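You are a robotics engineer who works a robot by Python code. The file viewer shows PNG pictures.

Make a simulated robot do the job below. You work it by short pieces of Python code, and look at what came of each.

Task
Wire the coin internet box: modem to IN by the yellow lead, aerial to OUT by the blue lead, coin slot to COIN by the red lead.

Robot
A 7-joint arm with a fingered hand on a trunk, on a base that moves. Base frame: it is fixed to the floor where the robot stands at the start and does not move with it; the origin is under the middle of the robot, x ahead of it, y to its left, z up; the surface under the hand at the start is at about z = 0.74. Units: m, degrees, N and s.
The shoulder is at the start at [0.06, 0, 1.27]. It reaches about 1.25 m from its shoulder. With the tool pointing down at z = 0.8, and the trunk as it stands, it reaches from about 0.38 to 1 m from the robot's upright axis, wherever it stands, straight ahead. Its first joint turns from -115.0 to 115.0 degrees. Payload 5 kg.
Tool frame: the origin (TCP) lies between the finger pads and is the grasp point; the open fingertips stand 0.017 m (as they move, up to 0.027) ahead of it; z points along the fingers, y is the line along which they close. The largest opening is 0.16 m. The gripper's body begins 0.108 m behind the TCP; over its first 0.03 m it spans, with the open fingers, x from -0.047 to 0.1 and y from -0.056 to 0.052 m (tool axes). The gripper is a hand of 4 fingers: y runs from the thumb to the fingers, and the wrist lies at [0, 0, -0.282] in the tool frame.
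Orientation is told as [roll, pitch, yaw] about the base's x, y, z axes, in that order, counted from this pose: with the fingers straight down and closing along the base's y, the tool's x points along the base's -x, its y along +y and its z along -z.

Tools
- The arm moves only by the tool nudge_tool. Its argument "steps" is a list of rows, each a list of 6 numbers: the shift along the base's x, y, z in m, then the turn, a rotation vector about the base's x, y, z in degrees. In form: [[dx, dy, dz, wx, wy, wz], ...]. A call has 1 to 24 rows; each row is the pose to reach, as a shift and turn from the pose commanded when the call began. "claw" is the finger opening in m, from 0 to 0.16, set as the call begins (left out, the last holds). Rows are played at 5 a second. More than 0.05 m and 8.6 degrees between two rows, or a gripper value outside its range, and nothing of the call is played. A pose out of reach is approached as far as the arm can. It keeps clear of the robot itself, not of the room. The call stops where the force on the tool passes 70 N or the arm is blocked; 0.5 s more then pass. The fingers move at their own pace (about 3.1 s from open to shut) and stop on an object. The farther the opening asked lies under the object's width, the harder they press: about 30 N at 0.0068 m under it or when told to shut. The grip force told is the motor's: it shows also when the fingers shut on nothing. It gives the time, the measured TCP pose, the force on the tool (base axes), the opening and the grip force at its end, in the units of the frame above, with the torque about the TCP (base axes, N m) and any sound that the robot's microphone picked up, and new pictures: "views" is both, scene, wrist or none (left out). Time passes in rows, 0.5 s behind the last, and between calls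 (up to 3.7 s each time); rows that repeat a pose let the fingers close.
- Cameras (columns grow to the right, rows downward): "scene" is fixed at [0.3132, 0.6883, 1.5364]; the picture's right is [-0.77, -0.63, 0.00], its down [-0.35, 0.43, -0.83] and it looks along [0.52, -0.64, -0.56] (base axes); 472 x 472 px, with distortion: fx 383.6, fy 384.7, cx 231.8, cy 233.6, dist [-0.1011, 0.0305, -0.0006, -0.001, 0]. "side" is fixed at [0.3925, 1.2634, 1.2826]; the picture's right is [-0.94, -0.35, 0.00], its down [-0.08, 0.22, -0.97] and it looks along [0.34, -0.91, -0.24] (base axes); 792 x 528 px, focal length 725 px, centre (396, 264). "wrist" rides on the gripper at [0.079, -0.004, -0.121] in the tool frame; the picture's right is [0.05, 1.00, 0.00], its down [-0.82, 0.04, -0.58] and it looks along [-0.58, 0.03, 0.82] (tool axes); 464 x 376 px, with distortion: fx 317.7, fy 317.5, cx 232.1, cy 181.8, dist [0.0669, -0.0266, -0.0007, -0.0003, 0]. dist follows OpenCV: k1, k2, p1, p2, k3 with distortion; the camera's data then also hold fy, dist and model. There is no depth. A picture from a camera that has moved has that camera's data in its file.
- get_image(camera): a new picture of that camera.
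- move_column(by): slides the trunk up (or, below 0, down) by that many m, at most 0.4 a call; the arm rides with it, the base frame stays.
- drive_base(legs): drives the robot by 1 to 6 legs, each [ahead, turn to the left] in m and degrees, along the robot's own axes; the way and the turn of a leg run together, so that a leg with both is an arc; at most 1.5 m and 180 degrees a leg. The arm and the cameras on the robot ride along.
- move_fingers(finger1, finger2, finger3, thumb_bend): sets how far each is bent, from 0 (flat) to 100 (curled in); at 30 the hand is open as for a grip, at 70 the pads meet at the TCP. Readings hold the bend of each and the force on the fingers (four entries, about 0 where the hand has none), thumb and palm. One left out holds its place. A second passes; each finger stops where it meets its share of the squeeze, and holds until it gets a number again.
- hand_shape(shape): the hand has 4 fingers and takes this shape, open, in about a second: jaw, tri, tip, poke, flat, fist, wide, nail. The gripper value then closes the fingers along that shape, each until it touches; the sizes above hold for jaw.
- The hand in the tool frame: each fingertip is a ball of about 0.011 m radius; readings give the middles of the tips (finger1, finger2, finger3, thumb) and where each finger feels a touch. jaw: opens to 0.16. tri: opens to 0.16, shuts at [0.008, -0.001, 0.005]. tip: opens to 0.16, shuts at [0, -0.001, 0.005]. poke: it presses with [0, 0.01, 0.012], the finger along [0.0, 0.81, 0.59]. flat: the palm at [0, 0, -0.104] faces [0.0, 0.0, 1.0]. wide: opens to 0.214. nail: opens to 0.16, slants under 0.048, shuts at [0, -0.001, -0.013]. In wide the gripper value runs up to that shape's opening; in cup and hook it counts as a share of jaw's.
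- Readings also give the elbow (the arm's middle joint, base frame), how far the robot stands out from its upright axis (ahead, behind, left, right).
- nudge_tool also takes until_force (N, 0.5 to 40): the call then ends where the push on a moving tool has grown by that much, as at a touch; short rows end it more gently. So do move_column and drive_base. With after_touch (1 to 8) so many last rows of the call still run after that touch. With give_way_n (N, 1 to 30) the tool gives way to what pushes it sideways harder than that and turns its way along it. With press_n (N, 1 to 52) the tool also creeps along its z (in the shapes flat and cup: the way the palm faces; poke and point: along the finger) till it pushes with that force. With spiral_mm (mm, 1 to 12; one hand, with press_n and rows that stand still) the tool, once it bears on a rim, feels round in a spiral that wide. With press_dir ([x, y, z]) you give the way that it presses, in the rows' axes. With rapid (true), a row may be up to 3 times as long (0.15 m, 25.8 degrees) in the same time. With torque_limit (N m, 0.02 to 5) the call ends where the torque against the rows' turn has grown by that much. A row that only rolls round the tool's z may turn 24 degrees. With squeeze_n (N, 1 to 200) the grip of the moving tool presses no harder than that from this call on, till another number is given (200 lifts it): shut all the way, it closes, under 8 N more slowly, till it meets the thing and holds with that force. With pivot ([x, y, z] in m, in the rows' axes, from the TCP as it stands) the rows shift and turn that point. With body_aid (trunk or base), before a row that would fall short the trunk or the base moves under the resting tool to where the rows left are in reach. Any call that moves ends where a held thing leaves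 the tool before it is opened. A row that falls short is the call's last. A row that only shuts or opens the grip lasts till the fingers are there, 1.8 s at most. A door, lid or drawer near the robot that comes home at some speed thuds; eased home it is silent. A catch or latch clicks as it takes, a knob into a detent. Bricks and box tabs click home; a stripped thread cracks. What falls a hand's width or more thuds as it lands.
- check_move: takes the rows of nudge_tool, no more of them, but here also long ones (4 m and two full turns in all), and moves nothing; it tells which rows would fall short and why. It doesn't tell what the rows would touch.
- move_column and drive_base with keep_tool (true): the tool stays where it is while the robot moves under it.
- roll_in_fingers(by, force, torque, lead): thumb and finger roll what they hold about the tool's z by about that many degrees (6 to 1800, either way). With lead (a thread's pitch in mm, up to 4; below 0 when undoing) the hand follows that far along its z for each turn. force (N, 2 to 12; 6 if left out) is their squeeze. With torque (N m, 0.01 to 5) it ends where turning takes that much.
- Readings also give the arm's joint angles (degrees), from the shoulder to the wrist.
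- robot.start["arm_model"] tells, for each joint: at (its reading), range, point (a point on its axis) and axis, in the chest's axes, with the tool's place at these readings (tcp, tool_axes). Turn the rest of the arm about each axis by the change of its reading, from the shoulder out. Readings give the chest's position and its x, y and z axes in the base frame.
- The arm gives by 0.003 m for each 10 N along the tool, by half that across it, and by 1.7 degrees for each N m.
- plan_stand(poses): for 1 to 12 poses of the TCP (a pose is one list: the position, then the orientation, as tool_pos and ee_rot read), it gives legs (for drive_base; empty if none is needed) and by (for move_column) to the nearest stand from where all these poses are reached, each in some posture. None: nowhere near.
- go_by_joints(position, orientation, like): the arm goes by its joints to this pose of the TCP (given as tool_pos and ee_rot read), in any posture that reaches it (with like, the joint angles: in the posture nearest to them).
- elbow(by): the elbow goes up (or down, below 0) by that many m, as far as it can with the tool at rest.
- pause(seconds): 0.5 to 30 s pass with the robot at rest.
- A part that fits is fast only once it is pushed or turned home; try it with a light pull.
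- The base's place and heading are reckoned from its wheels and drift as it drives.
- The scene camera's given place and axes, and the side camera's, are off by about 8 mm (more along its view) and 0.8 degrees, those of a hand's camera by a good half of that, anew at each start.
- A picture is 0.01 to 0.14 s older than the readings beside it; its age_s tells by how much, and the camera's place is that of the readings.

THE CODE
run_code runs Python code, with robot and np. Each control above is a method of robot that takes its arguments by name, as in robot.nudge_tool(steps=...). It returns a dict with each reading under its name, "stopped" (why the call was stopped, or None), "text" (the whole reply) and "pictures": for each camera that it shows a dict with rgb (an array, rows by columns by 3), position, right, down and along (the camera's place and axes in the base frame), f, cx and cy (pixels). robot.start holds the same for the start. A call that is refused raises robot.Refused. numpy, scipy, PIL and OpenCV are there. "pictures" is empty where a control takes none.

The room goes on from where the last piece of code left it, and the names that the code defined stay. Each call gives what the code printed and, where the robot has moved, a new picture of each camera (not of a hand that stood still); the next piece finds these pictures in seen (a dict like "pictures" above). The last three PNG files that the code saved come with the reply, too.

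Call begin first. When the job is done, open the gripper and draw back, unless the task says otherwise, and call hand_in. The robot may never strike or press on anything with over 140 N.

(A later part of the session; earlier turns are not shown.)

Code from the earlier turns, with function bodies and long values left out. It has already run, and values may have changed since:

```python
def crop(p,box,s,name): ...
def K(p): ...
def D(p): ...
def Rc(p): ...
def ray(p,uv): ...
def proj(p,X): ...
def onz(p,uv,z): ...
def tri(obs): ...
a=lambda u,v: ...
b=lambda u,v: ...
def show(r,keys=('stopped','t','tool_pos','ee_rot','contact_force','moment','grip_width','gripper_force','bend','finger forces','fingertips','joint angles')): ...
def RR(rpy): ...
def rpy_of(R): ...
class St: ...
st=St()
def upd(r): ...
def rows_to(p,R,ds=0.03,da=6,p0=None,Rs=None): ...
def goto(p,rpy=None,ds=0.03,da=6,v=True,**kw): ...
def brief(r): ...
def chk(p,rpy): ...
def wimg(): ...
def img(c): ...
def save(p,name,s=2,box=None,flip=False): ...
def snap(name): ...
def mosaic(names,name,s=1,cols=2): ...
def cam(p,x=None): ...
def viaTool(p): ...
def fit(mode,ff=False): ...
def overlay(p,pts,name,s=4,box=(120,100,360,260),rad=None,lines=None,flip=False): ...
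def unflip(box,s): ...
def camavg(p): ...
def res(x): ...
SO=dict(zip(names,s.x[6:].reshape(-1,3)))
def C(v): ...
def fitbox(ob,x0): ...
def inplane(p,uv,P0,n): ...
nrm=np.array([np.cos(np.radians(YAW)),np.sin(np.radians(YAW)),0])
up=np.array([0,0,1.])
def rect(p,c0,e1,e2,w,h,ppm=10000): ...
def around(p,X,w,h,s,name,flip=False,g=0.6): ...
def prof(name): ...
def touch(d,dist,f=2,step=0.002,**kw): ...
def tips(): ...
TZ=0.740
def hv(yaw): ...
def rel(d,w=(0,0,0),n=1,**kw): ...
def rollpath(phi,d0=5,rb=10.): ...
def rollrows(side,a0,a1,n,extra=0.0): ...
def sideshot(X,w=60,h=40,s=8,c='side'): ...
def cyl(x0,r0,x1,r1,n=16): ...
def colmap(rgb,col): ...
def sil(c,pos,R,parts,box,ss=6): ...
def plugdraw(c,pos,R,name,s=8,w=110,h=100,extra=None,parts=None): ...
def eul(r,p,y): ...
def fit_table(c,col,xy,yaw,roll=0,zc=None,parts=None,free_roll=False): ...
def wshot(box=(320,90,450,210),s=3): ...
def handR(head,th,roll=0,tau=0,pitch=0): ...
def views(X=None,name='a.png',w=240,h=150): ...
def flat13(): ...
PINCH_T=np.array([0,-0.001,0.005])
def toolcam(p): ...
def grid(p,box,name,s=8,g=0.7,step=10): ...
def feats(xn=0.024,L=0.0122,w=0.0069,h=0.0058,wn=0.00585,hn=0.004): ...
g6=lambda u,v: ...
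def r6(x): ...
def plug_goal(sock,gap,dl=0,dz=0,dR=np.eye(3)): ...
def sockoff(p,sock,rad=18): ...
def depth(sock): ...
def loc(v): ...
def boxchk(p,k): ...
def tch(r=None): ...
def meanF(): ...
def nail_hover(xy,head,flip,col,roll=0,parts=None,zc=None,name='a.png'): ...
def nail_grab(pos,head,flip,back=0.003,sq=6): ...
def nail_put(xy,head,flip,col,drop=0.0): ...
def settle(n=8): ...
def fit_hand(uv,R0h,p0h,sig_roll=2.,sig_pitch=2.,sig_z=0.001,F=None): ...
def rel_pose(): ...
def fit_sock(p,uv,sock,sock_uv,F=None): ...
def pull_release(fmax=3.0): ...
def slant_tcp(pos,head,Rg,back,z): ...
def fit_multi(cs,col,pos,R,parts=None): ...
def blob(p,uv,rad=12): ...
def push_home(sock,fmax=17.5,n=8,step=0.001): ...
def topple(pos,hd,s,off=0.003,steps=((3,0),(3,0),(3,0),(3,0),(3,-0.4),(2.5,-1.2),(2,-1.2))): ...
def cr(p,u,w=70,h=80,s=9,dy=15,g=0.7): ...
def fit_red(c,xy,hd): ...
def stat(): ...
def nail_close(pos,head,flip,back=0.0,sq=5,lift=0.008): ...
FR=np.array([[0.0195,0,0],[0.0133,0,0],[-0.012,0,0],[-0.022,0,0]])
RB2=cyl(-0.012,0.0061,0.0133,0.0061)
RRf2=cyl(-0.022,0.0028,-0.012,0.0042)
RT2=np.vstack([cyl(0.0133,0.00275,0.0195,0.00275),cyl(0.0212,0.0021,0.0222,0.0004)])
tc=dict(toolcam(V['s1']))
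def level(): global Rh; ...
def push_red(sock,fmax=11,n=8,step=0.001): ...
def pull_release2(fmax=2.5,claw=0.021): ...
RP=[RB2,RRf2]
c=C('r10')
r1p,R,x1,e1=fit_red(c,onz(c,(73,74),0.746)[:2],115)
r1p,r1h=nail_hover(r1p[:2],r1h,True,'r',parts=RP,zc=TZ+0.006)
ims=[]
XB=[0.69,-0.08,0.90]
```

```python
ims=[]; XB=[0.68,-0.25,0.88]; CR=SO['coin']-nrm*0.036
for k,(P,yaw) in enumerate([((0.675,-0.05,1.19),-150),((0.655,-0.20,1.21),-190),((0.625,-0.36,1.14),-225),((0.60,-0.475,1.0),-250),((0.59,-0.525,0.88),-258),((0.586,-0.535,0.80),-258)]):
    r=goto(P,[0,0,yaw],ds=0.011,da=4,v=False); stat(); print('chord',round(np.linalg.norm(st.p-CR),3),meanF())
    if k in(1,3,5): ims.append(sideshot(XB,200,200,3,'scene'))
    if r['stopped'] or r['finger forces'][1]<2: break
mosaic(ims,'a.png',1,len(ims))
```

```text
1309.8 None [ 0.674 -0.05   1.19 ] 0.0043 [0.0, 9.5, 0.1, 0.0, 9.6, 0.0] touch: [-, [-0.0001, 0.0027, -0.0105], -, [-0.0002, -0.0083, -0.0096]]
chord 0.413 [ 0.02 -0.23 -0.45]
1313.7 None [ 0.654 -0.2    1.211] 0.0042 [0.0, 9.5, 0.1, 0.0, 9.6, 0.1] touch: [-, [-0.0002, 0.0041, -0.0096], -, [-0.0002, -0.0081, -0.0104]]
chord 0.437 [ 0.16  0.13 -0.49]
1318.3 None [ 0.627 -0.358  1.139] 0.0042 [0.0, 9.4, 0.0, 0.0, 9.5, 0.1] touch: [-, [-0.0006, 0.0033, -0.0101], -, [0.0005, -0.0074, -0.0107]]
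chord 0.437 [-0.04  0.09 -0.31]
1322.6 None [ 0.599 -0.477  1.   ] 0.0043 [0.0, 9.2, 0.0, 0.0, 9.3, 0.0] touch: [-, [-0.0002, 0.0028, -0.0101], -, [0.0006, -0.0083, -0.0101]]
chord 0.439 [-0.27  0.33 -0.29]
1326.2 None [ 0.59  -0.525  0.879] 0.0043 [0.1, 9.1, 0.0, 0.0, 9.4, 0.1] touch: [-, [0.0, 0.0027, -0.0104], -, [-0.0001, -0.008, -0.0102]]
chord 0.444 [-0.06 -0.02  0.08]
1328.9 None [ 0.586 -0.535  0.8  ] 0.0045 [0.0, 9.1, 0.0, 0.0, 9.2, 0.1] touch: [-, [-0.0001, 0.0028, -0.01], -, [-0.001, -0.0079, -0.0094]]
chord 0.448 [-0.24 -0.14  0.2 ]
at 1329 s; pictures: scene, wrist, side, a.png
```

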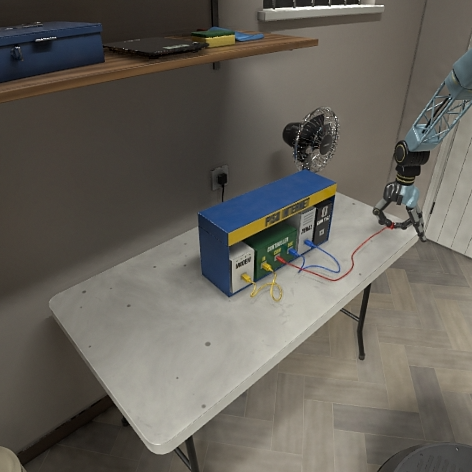

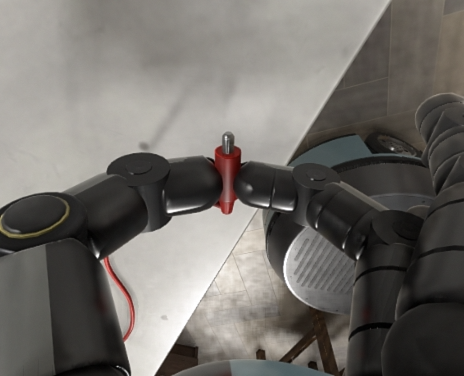

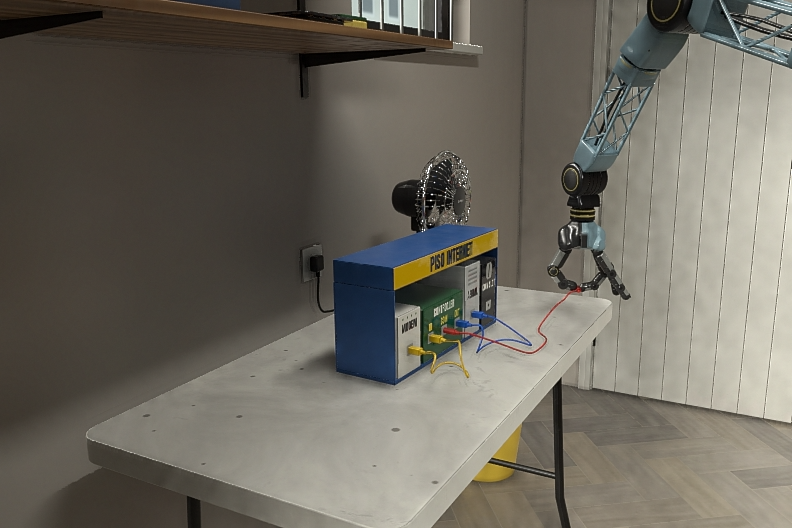

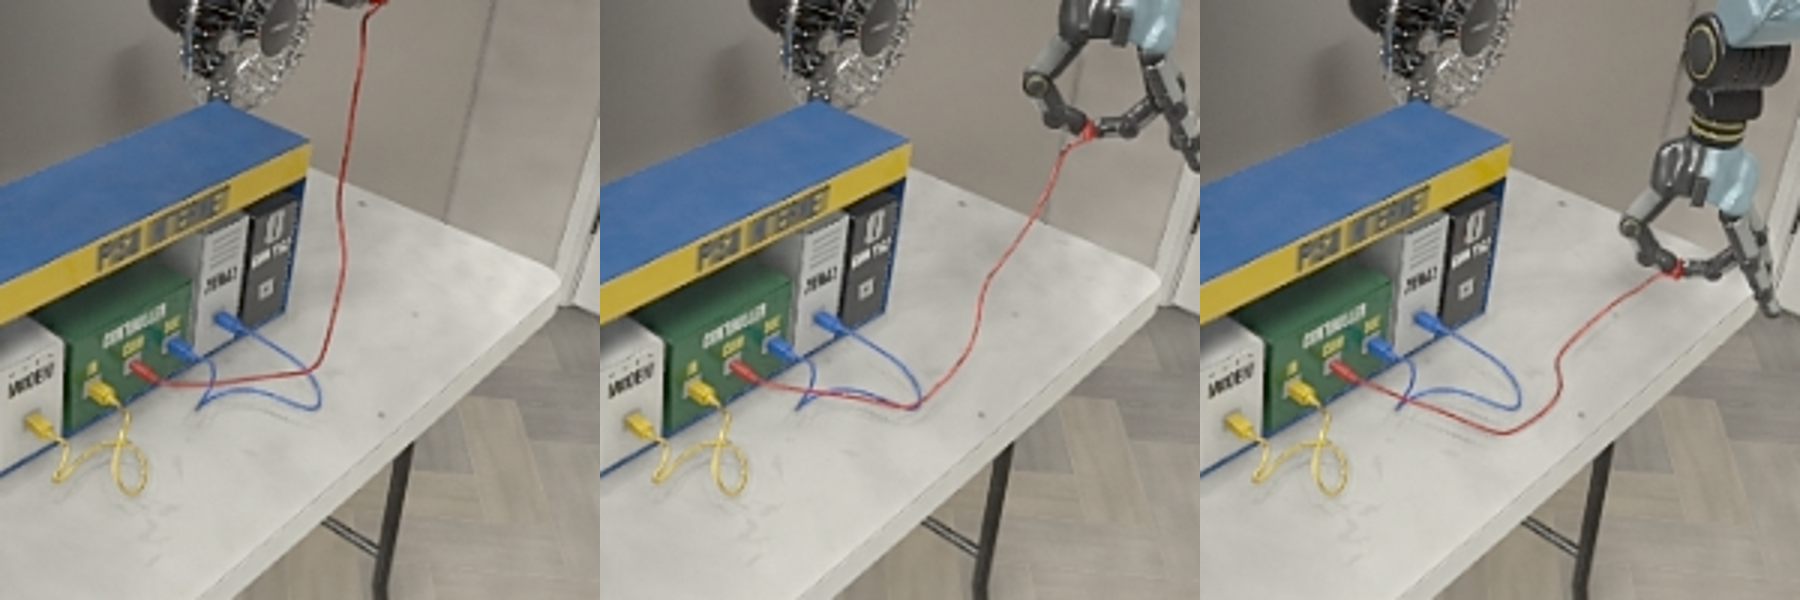

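```python
W_=(150,110,320,260); ims=[]
goto([0.592,-0.535,0.752],[0,0,-258],ds=0.008,v=False); stat()
r=touch([0,0,-1],0.016,2,0.001); stat(); ims.append(wshot(W_,2))
upd(robot.nudge_tool(steps=[[0,0,0.0007,0,0,0]]*5,claw=0.022)); upd(robot.pause(seconds=1)); ims.append(wshot(W_,2))
upd(robot.nudge_tool(steps=[[0,0,0.002,0,0,0]]*5,claw=0.04)); upd(robot.pause(seconds=1)); stat(); ims.append(wshot(W_,2))
mosaic(ims,'a.png',1,3)
```

```text
1331.4 None [ 0.592 -0.534  0.752] 0.0045 [0.1, 9.2, 0.0, 0.0, 9.2, 0.0] touch: [-, [0.0, 0.0027, -0.0094], -, [-0.0003, -0.0085, -0.01]]
1335.0 stopped in row 16: the force on the tool changed by as much as was asked; the commanded pose now lies on the row's line, as far along as the tool got [ 0.591 -0.536  0.739] 0.0043 [0.1, 9.4, 0.0, 0.0, 9.2, 0.0] touch: [-, [-0.0004, 0.0033, -0.0101], -, [0.0, -0.0083, -0.0106]]
1340.3 None [ 0.592 -0.535  0.742] 0.0378 [0.0, 0.0, 0.0, 0.0, 0.0, 0.0] ]
at 1340 s; pictures: scene, wrist, side, a.png
```

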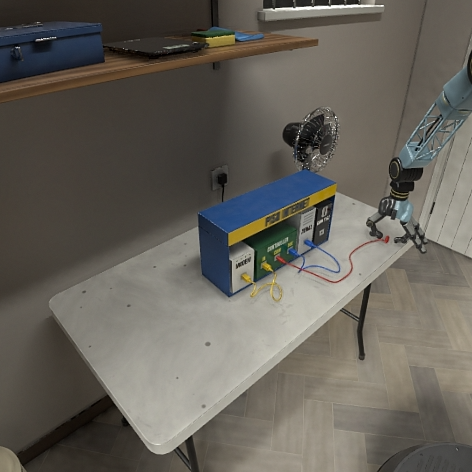

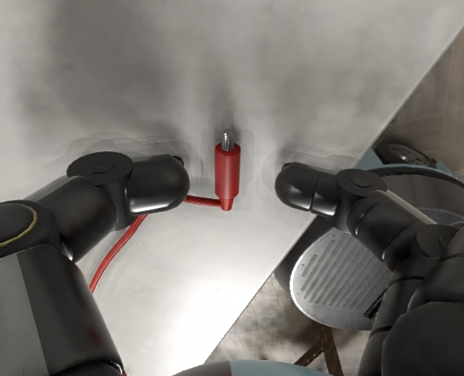

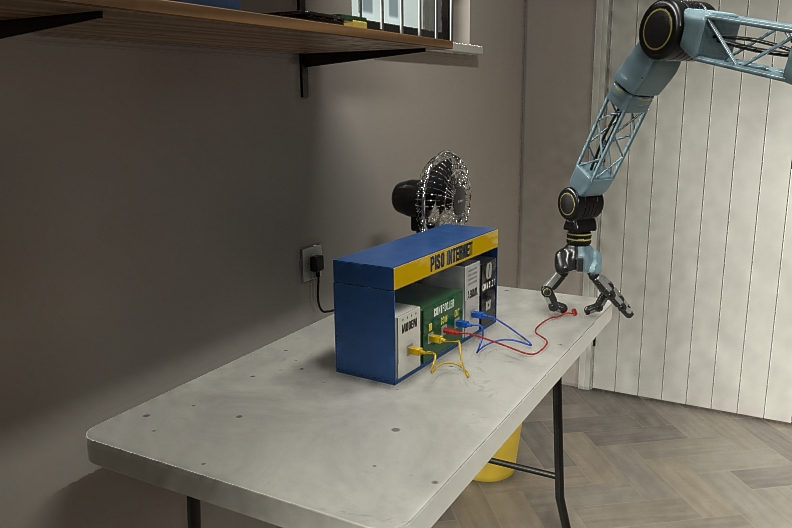

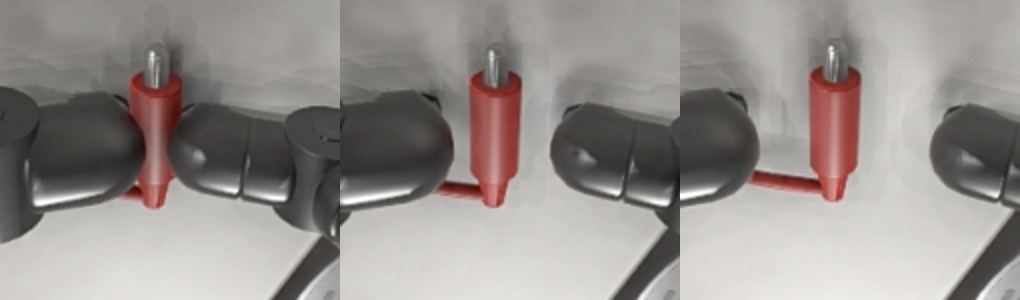

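```python
p=snap('np'); pos,R,x,e=fit_red(C(p),(0.592,-0.535),-78); print(pos,x,e)
upd(robot.nudge_tool(steps=[[0]*6]*4,claw=0.024))
ims=nail_close(pos,x[2],True,back=0.0,sq=8,lift=0.005)
r=goto([0.587,-0.578,st.p[2]],[0,0,-259],ds=0.004,v=False,until_force=3); stat(); print(meanF()); ims.append(wshot((165,120,305,240)))
mosaic(ims,'a.png',1,len(ims))
```

```text
[ 0.5952 -0.5361  0.746 ] [ 595.1688 -536.1336  -77.0684] 348.413818359375
[ 0.594  -0.5361  0.7389] [0.0, 0.8, 0.0, 0.0, 0.8, 0.0]
1349.1 None [ 0.594 -0.537  0.737] 0.0068 [0.0, 6.3, 0.1, 0.0, 7.8, 0.1] touch: [-, [-0.0008, 0.0039, -0.0101], -, [-0.0005, -0.0091, -0.0096]]
1350.0 None [ 0.593 -0.537  0.741] 0.0057 [0.0, 6.0, 0.0, 0.0, 6.2, 0.0] touch: [-, [0.0003, 0.004, -0.0107], -, [0.0005, -0.007, -0.01]]
1352.6 None [ 0.588 -0.579  0.742] 0.0056 [0.0, 6.1, 0.0, 0.0, 6.3, 0.0] touch: [-, [0.0008, 0.004, -0.009], -, [0.0009, -0.0067, -0.0096]]
[-0.18  0.05 -0.03]
at 1353 s; pictures: scene, wrist, side, a.png
```

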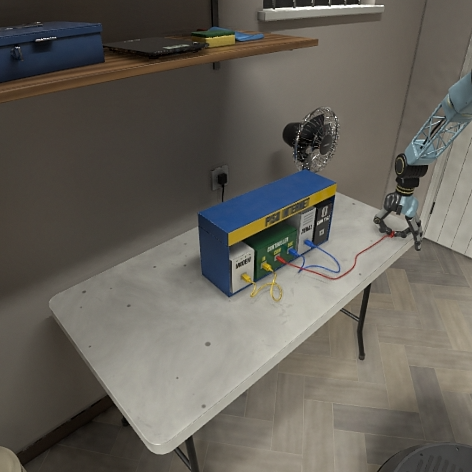

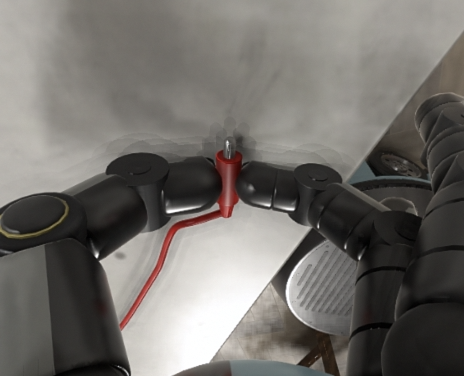

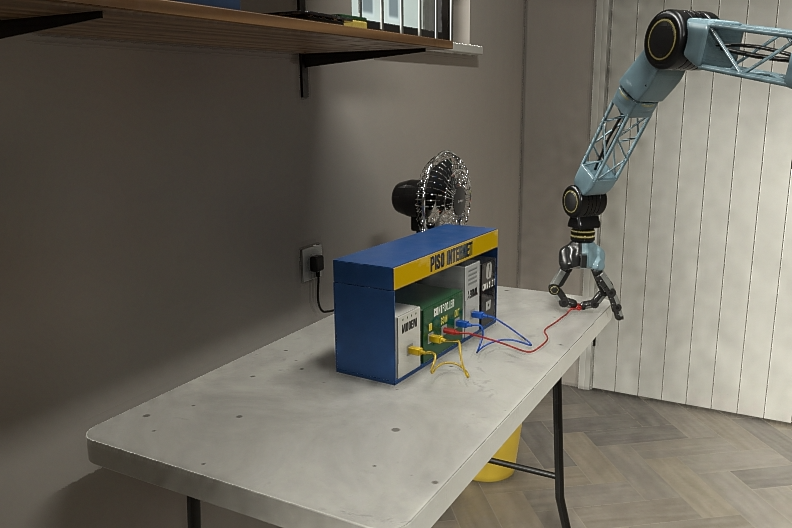

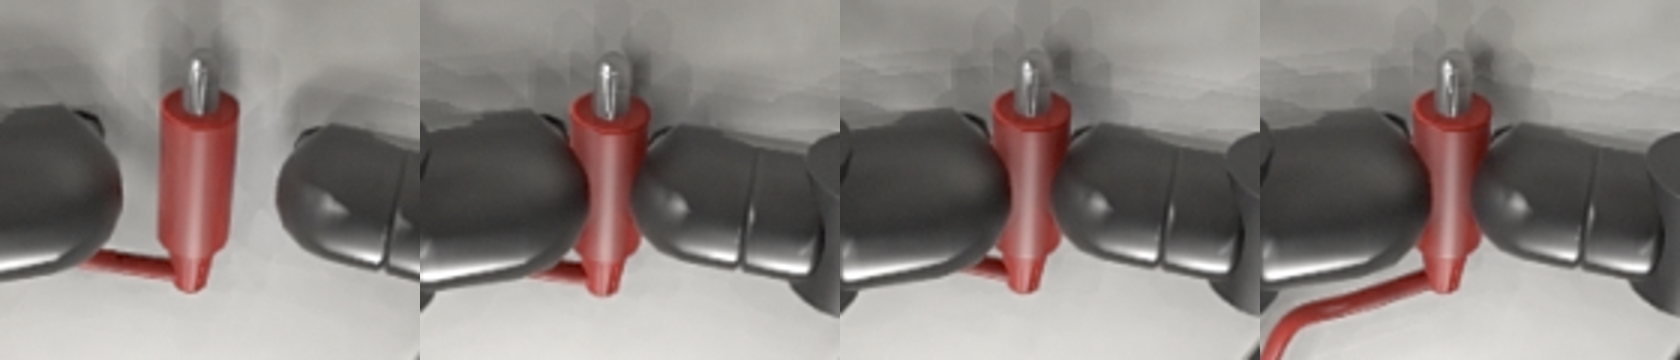

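```python
W_=(150,110,320,260); ims=[]
r=goto([0.583,-0.599,st.p[2]],[0,0,-260],ds=0.003,v=False,until_force=2.5); stat(); print(meanF()); ims.append(wshot(W_,2))
r=touch([0,0,-1],0.008,2,0.001); stat()
upd(robot.nudge_tool(steps=[[0,0,0.0007,0,0,0]]*5,claw=0.022)); upd(robot.pause(seconds=1)); ims.append(wshot(W_,2))
upd(robot.nudge_tool(steps=[[0,0,0.002,0,0,0]]*5,claw=0.04)); upd(robot.pause(seconds=1)); stat(); ims.append(wshot(W_,2))
mosaic(ims,'a.png',1,3)
```

```text
1355.0 None [ 0.584 -0.599  0.74 ] 0.0056 [0.1, 6.1, 0.0, 0.1, 6.3, 0.1] touch: [-, [0.0004, 0.0033, -0.0089], -, [-0.0007, -0.0071, -0.0106]]
[ 0.53  0.3  -0.18]
1357.2 stopped in row 5: the force on the tool changed by as much as was asked; the commanded pose now lies on the row's line, as far along as the tool got [ 0.582 -0.598  0.739] 0.0057 [0.0, 6.6, 0.0, 0.0, 6.8, 0.0] touch: [-, [0.0005, 0.0042, -0.0096], -, [-0.0005, -0.0071, -0.0105]]
1362.4 None [ 0.583 -0.599  0.741] 0.0394 [0.1, 0.0, 0.0, 0.0, 0.0, 0.0] ]
at 1362 s; pictures: scene, wrist, side, a.png
```

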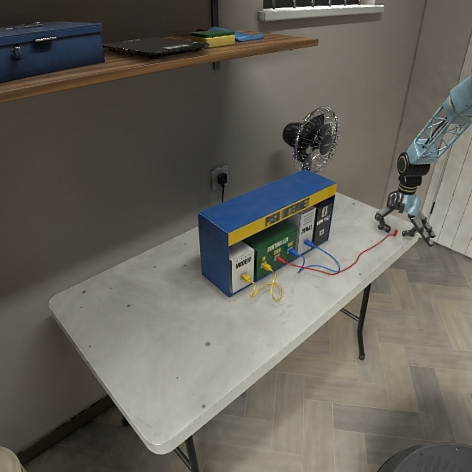

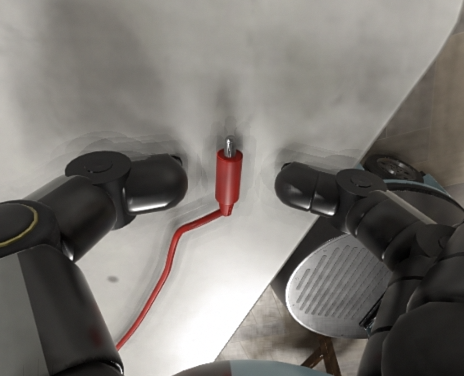

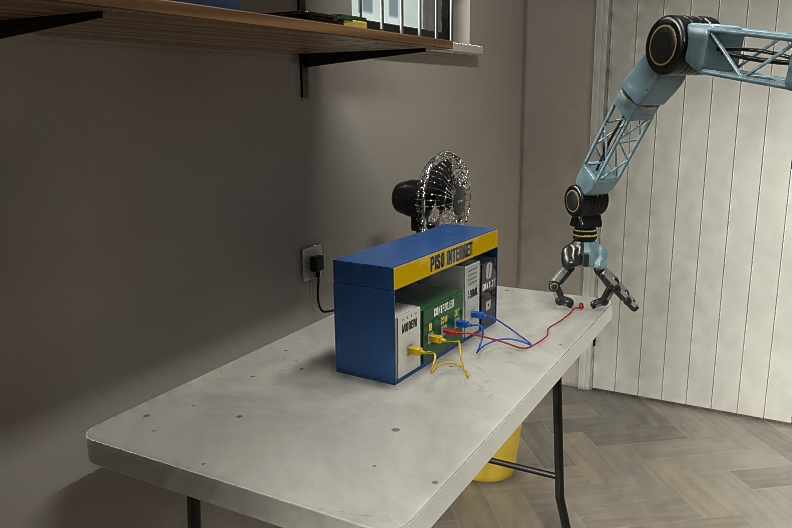

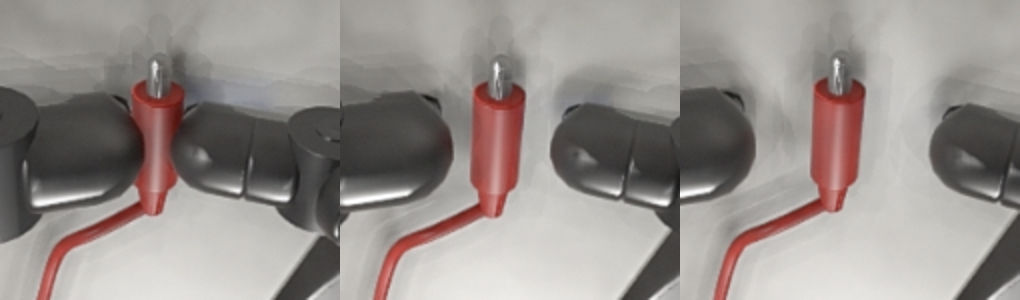

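```python
rel([0,0,0.04],n=4); p=snap('np'); r1p,R,x,e=fit_red(C(p),(0.584,-0.597),-80); print(r1p,x,e); hd=x[2]
goto([0.575,-0.59,0.90],None,v=False)
upd(robot.hand_shape(shape='tip')); upd(robot.nudge_tool(steps=[[0]*6]*4,claw=0.026))
Rg=handR(hd,72,4,-3)
print(chk([0.58,-0.585,0.88],rpy_of(Rg)))
goto([0.58,-0.585,0.88],Rg,ds=0.02,da=5)
goto(slant_tcp(r1p,hd,Rg,0.006,TZ+0.045),Rg,ds=0.012)
p=snap('sh')
pos,R,x,e=fit_red(C(p),r1p[:2],hd); print(pos,x,e)
plugdraw(C(p),pos,R,'a.png',parts=[(q,(0,255,0)) for q in RP+[RT2]]); print(tips())
```

```text
[ 0.5854 -0.5972  0.746 ] [ 585.3532 -597.1657  -80.7527] 214.98919677734375
every row is in reach
fingertips at the last pose, as now bent (base frame): [[0.455, -0.594, 0.906], [0.557, -0.591, 0.877], [0.462, -0.578, 0.848], [0.606, -0.584, 0.881]]
stopped: None | t: 1374.1 | tool_pos: [0.5798, -0.5841, 0.8824] | ee_rot: [-11.0, 70.9, 86.0] | contact_force: [0.1, 0.0, -0.4] | grip_width: 0.0261 | gripper_force: 0.1 | joint angles: [-13.7, 95.4, -58.2, 105.0, 49.3, -16.7, 143.6] | elbow: [0.5497, 0.0806, 1.2023]
stopped: None | t: 1376.5 | tool_pos: [0.5831, -0.5866, 0.7841] | ee_rot: [-9.0, 71.8, 87.9] | contact_force: [-0.8, -0.1, 0.2] | grip_width: 0.0261 | gripper_force: 0.0 | joint angles: [-12.9, 105.6, -56.4, 95.4, 71.4, -15.7, 128.8] | elbow: [0.5303, 0.0715, 1.1181]
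[ 0.5845 -0.5973  0.746 ] [ 584.4595 -597.2773  -80.4967] 283.1456298828125
[[ 0.4591 -0.5983  0.8113]
 [ 0.5605 -0.5954  0.7807]
 [ 0.4575 -0.5772  0.7541]
 [ 0.6092 -0.5875  0.7853]]
at 1377 s; pictures: scene, wrist, side, a.png
```

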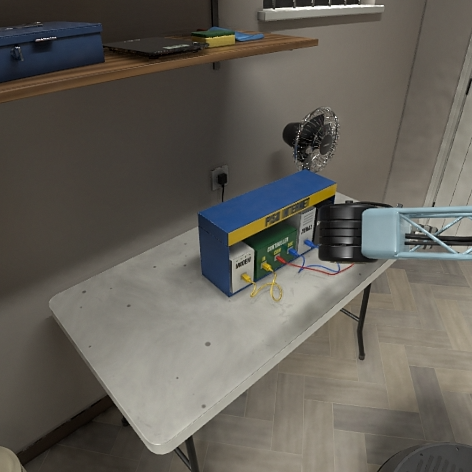

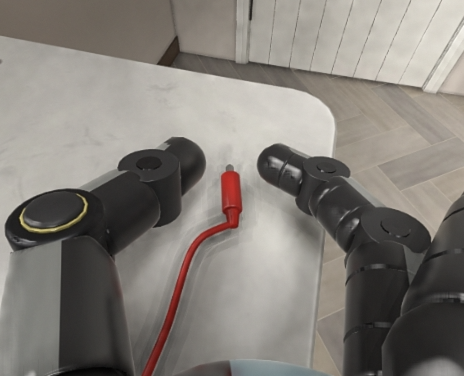

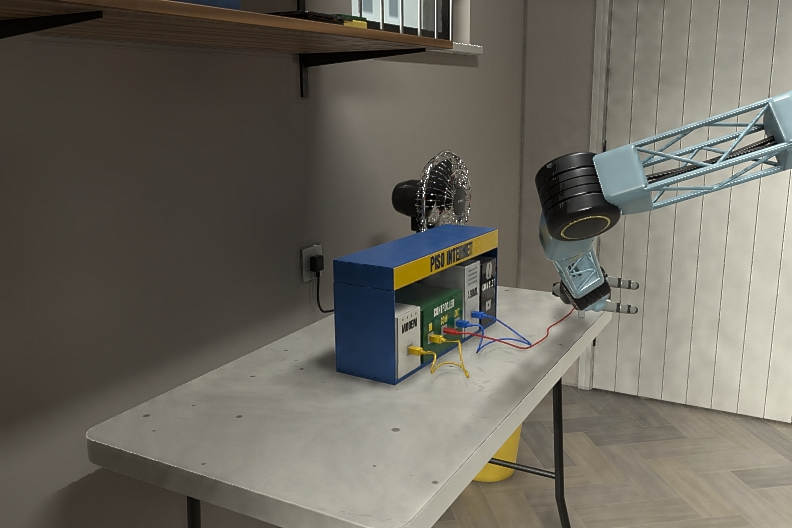

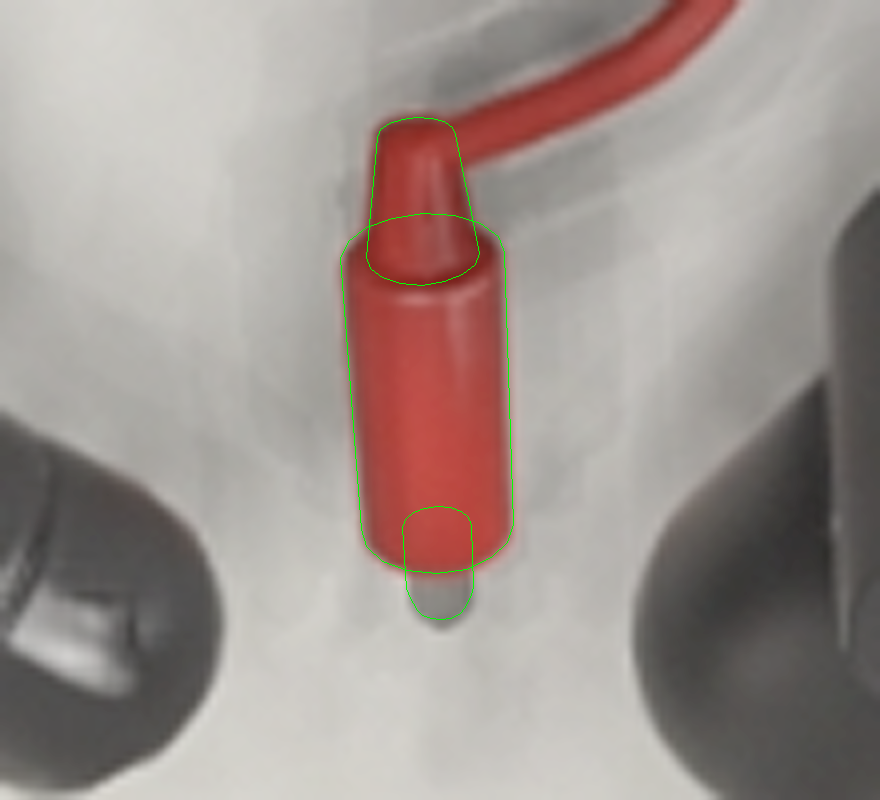

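```python
r1p=pos+hv(-80.5)*0.0005; head=-80.5
Rg=handR(head,72,4,-3)
goto(slant_tcp(r1p,head,Rg,0.0062,TZ+0.019),Rg,ds=0.008,v=False)
W_=(165,100,305,230)
r=touch([0,0,-1],0.013,4,0.001); print(st.p+st.R@PINCH_T); stat(); print(tips(),meanF(),st.r['moment']); ims=[wshot(W_,5)]
mosaic(ims,'a.png',1,1)
```

```text
[ 0.5831 -0.5907  0.7516]
1381.0 stopped in row 12: the force on the tool changed by as much as was asked; the commanded pose now lies on the row's line, as far along as the tool got [ 0.582 -0.586  0.753] 0.0263 [0.0, 1.6, 0.0, 0.0, 0.0, 0.0] touch: [-, [-0.0072, 0.0237, 0.0131], -, -]
[[ 0.4574 -0.598   0.7795]
 [ 0.5583 -0.5938  0.7503]
 [ 0.4561 -0.5767  0.7223]
 [ 0.6076 -0.587   0.7544]] [-0.03 -0.54  1.36] [-0.03, 0.03, 0.01]
at 1382 s; pictures: scene, wrist, side, a.png
```

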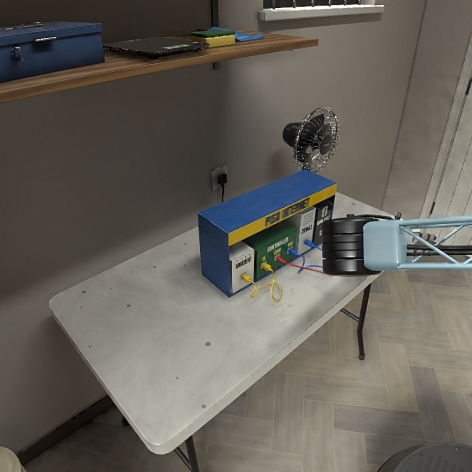

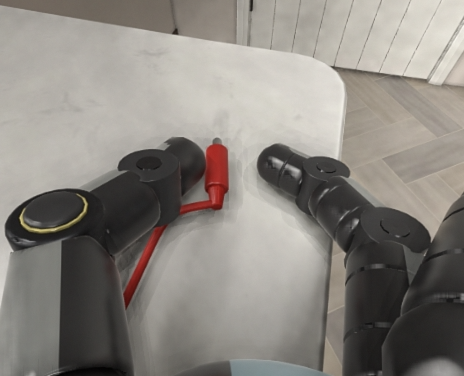

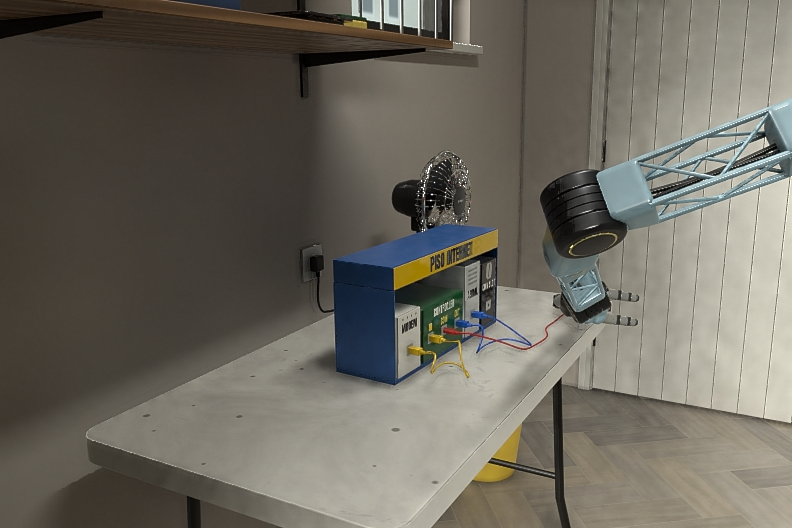

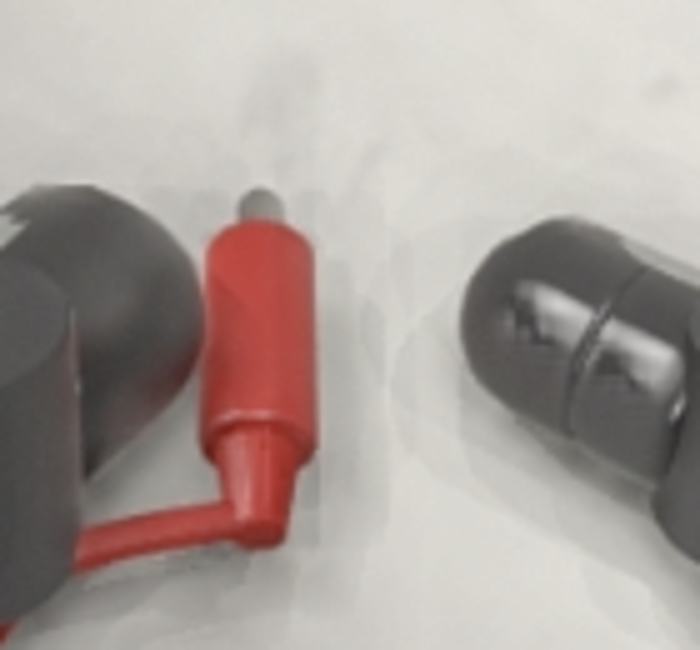

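```python
def relpinch(name='tmp',guess=None):
    p=snap(name); pos,R,x,e=fit_red(C(p),(guess if guess is not None else r1p)[:2],head); P=st.p+st.R@PINCH_T
    out=np.array([(P-pos)@hv(x[2]),(P-pos)@hv(x[2]+90),P[2]-TZ])*1000; print('plug',pos.round(4),round(x[2],1),'pinch ahead,left,z',out.round(1),round(e)); return pos,x[2],out
pos,hh,o=relpinch(guess=r1p+[0.007,0.005,0]); ims=[wshot(W_,4)]
rel(hv(head)*(-0.006-o[0]/1000)+hv(head+90)*(-o[1]/1000*0.8)+up*0.001,n=4)
pos,hh,o=relpinch(guess=pos); ims.append(wshot(W_,4)); mosaic(ims,'a.png',1,2); stat()
```

```text
plug [ 0.5904 -0.591   0.746 ] -82.0 pinch ahead,left,z [-1.5 -7.3 11.6] 252
plug [ 0.5901 -0.5904  0.746 ] -82.4 pinch ahead,left,z [-5.3 -1.8 12.2] 355
1384.1 None [ 0.586 -0.581  0.754] 0.0265 [0.1, 0.1, 0.0, 0.0, 0.0, 0.0] ]
at 1384 s; pictures: scene, wrist, side, a.png
```

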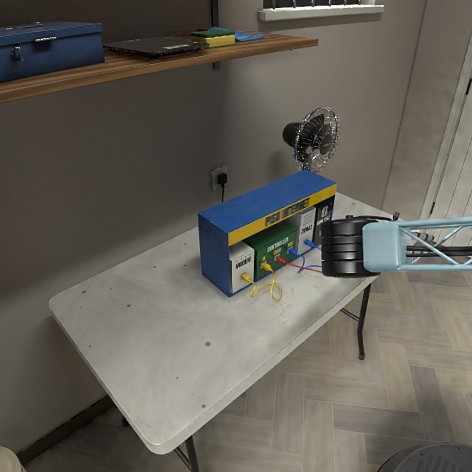

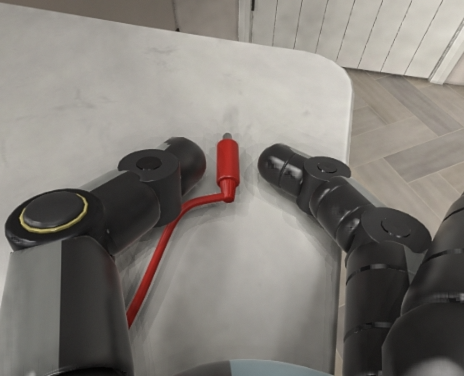

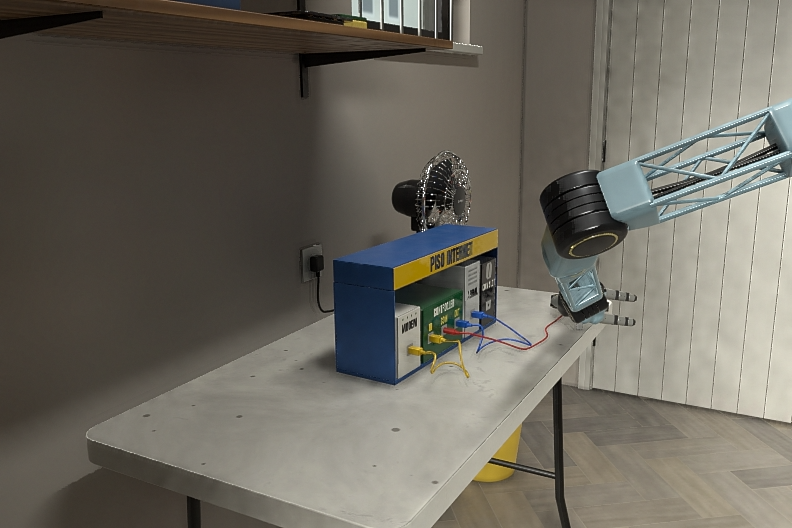

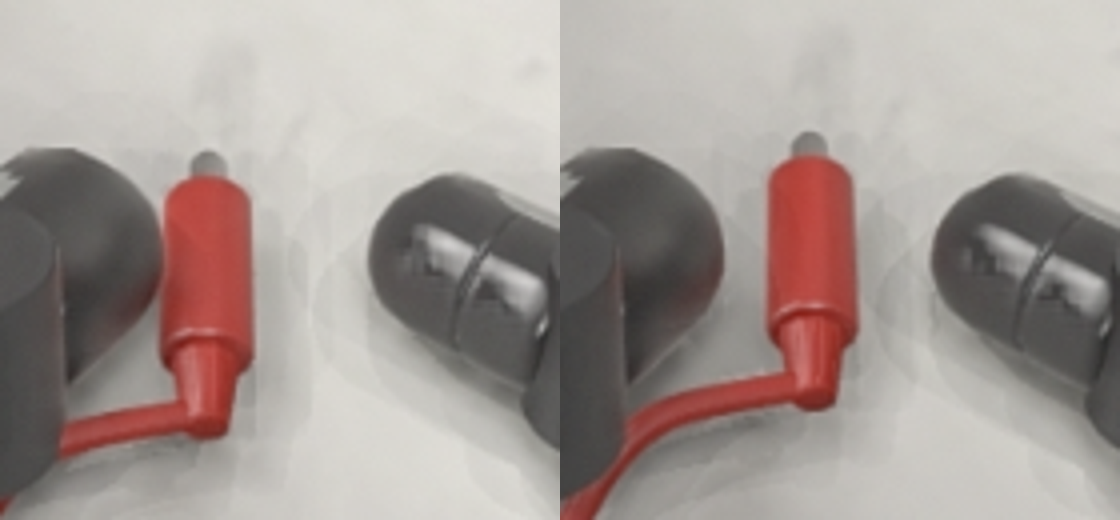

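```python
rel(hv(head)*(-0.0008)+hv(head+90)*0.0012)
r=touch([0,0,-1],0.005,3,0.001); pos,hh,o=relpinch(guess=pos); head_p=hh
ims=[wshot(W_,3)]
r=upd(robot.nudge_tool(steps=[[0]*6]*7,claw=0.0,squeeze_n=12,press_n=4.5,press_dir=[0,0,-1])); Rclose=st.R.copy(); print(st.p+st.R@PINCH_T); stat(); ims.append(wshot(W_,3))
r=rel([0,0.002,0.012],n=4); stat(); ims.append(wshot(W_,3))
for sq in (20,30):
    if st.r['finger forces'][1]<2: break
    r=upd(robot.nudge_tool(steps=[[0]*6]*6,claw=0.0,squeeze_n=sq)); upd(robot.pause(seconds=1)); stat()
ims.append(wshot(W_,3)); mosaic(ims,'a.png',1,4)
```

```text
plug [ 0.5902 -0.5912  0.746 ] -82.1 pinch ahead,left,z [-6.5 -1.3 12.2] 364
[ 0.5892 -0.5846  0.7508]
1389.1 None [ 0.588 -0.58   0.752] 0.0081 [0.0, 11.4, 0.1, 0.0, 10.2, 0.0] touch: [-, [-0.0031, 0.0073, 0.0059], -, [-0.0029, -0.0034, 0.0064]]
1390.2 None [ 0.588 -0.578  0.763] 0.0052 [0.1, 4.7, 0.0, 0.0, 4.8, 0.0] touch: [-, [-0.0032, 0.007, 0.0076], -, [-0.0027, -0.0043, 0.0065]]
1392.5 None [ 0.588 -0.578  0.763] 0.0052 [0.1, 8.4, 0.0, 0.1, 8.5, 0.0] touch: [-, [-0.0036, 0.0082, 0.0061], -, [-0.0029, -0.0042, 0.0063]]
1394.8 None [ 0.588 -0.578  0.763] 0.0053 [0.0, 11.3, 0.0, 0.0, 11.4, 0.1] touch: [-, [-0.0022, 0.0081, 0.0064], -, [-0.0031, -0.0034, 0.0063]]
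at 1395 s; pictures: scene, wrist, side, a.png
```

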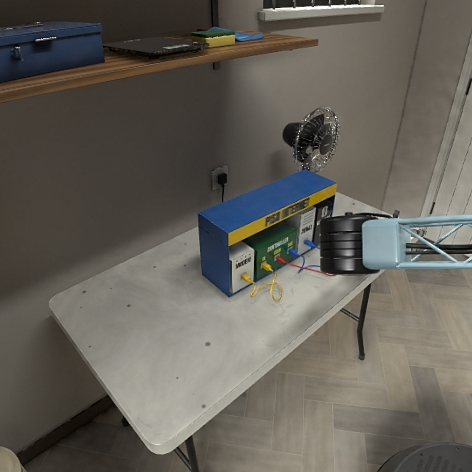

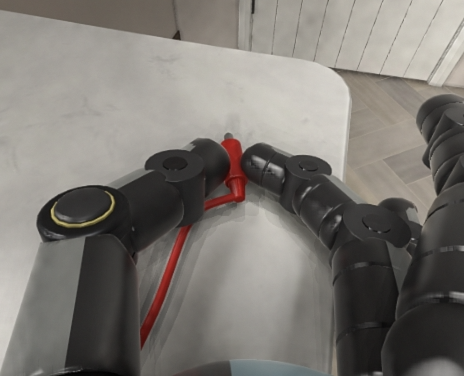

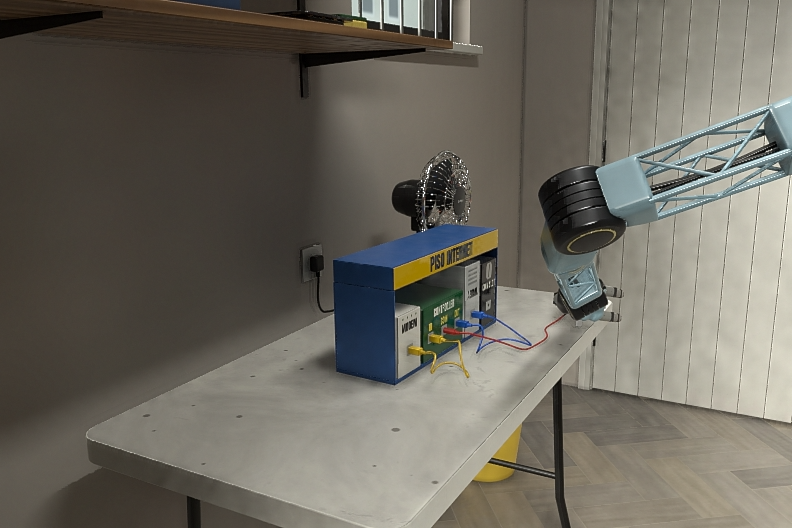

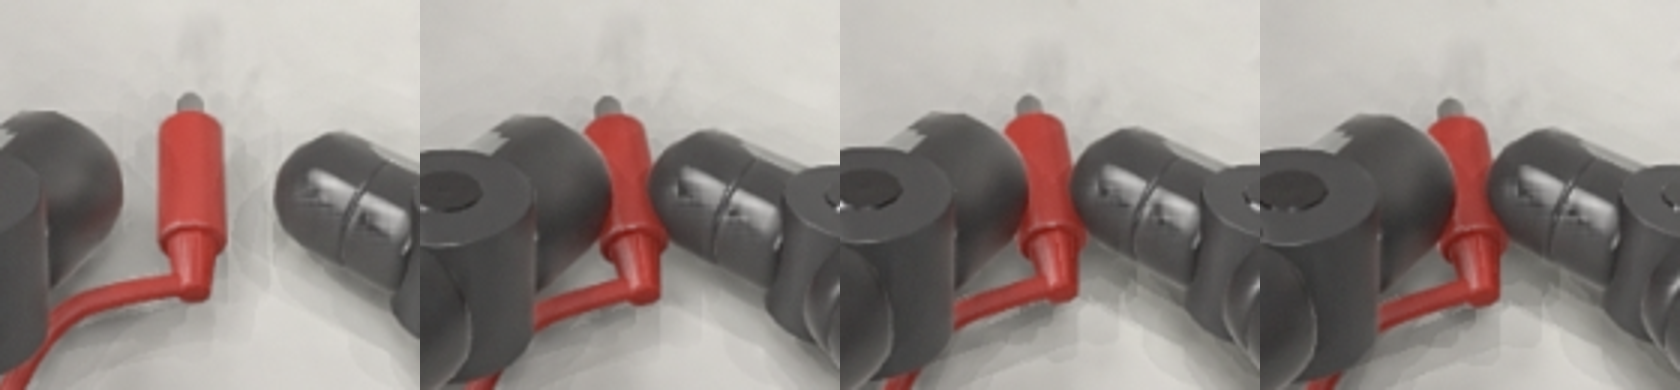

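```python
rel([0,0.006,0.015],n=3); flat13(); stat()
FT=[]
for i in range(4):
    upd(robot.pause(seconds=0.5)); FT.append(st.r['fingertips'])
FT=np.mean(FT,0); print(FT,st.r['bend'])
p=snap('h1'); G=grid(p,(190,115,275,220),'b.png',9)
```

```text
1396.8 None [ 0.586 -0.573  0.778] 0.1293 [0.0, 11.1, 0.0, 0.1, 11.4, 0.0] touch: [-, [-0.0031, 0.0082, 0.0058], -, [-0.0032, -0.0047, 0.0057]]
[[ 0.0298  0.1266 -0.0168]
 [-0.0003  0.0141  0.0066]
 [-0.0294  0.1245 -0.0138]
 [-0.0002 -0.0124  0.0039]] [0.0, 68.0, 1.0, 69.0]
at 1399 s; pictures: scene, wrist, side, b.png
```

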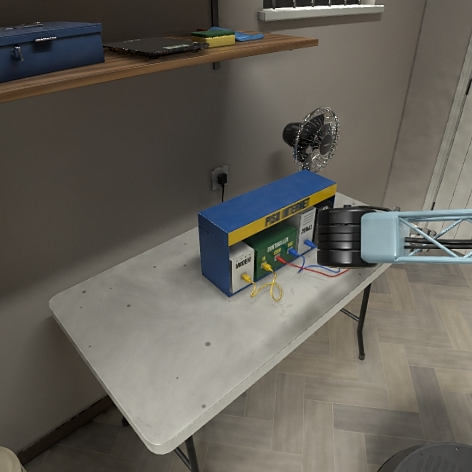

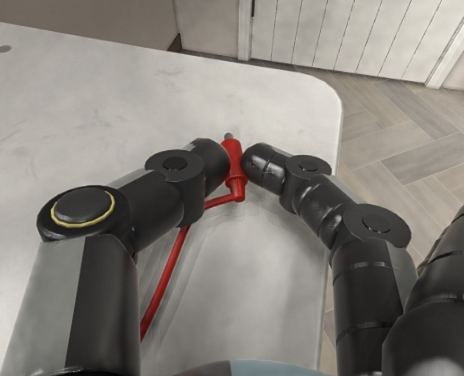

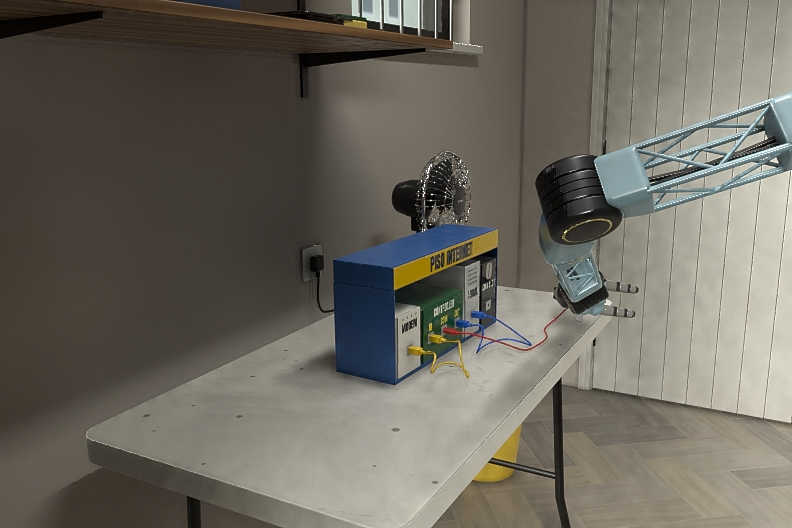

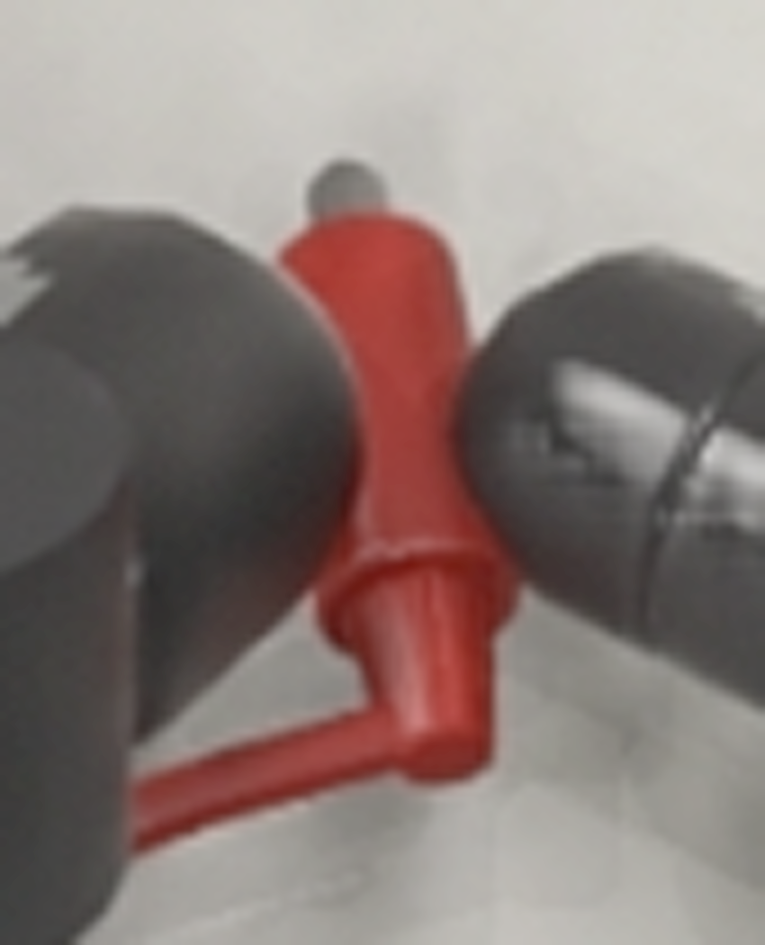

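```python
uv=[G(347,200),G(365,275),G(419,603),G(443,755)]
R0h=Rclose.T@eul(0,0,-76); p0h=PINCH_T+np.array([0,0.002,0])+R0h@[0.0055,0,-0.0047]
ph,Rh=fit_hand(uv,R0h,p0h,sig_roll=0.1,sig_pitch=1.5,sig_z=0.0006,F=FR)
level(); print('pinch in plug frame',Rh.T@((FT[1]+FT[3])/2-ph)*1000, 'tips in plug frame',(FT-ph)@Rh*1000)
tc['rgb']=p['rgb']; plugdraw(tc,ph,Rh,'b.png',parts=[(q,(0,255,0)) for q in (RB2,RRf2,RT2)])
pg,Rt=plug_goal('slot',0.06); print(pg,Rt[:,2],Rt[:,1])
ims=[]; XB=[0.68,-0.30,0.79]
goto([0.59,-0.545,0.86],None,ds=0.01,v=False); stat()
R1=handR(-60,71,2,-3); goto([0.63,-0.47,0.90],R1,ds=0.012,da=3,v=False); stat(); ims.append(sideshot(XB,230,170,4))
R2=handR(-35,71,1,-3); goto([0.675,-0.39,0.89],R2,ds=0.012,da=3,v=False); stat()
goto(pg+up*0.04,Rt,ds=0.012,da=3,v=False); stat(); ims.append(sideshot(XB,230,170,4)); mosaic(ims,'a.png',1,2); show(st.r); print(st.r['elbow'])
```

```text
fit [-0.5556 -0.3439  0.0832] [ 0.     -0.7782  0.4017] 0.793852589316657
pinch in plug frame [-4.701   0.7588  4.34  ] tips in plug frame [[ -33.4128 -122.2043   39.8081]
 [  -5.2776  -12.539     3.867 ]
 [ -48.7828 -117.9408  -17.3202]
 [  -4.1245   14.0566    4.8129]]
[ 0.6827 -0.3313  0.8063] [ 0.896  -0.3127 -0.3152] [-0.3295 -0.9442  0.    ]
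1401.5 None [ 0.593 -0.544  0.859] 0.1289 [0.0, 11.1, 0.0, 0.0, 11.4, 0.1] touch: [-, [-0.0032, 0.008, 0.0053], -, [-0.0024, -0.0033, 0.0069]]
1403.5 None [ 0.627 -0.47   0.901] 0.1286 [0.0, 11.1, 0.0, 0.0, 11.1, 0.0] touch: [-, [-0.0031, 0.0076, 0.0063], -, [-0.0026, -0.0035, 0.0064]]
1405.8 None [ 0.676 -0.388  0.89 ] 0.1286 [0.0, 11.0, 0.0, 0.0, 11.0, 0.0] touch: [-, [-0.0035, 0.0082, 0.0057], -, [-0.0031, -0.0045, 0.0061]]
1407.7 None [ 0.682 -0.332  0.848] 0.1286 [0.0, 10.9, 0.0, 0.1, 10.9, 0.1] touch: [-, [-0.0028, 0.0078, 0.0054], -, [-0.0038, -0.0042, 0.0056]]
stopped: None | t: 1407.7 | tool_pos: [0.6822, -0.3321, 0.8477] | ee_rot: [-0.9, 71.6, 160.1] | contact_force: [0.6, -0.2, -0.3] | moment: [0.04, -0.01, 0.01] | grip_width: 0.1286 | gripper_force: 11.1 | bend: [0.0, 68.0, 1.0, 69.0] | finger forces: [0.0, 10.9, 0.0, 0.1, 10.9, 0.1] | fingertips: [[0.0298, 0.1266, -0.0168], [0.0004, 0.0148, 0.006], [-0.0294, 0.1245, -0.0138], [-0.0002, -0.0124, 0.0039]] | joint angles: [-16.6, 94.4, -47.0, 119.6, 11.1, -83.6, 146.9]
[0.5443, 0.1083, 1.207]
at 1408 s; pictures: scene, wrist, side, b.png, a.png
```

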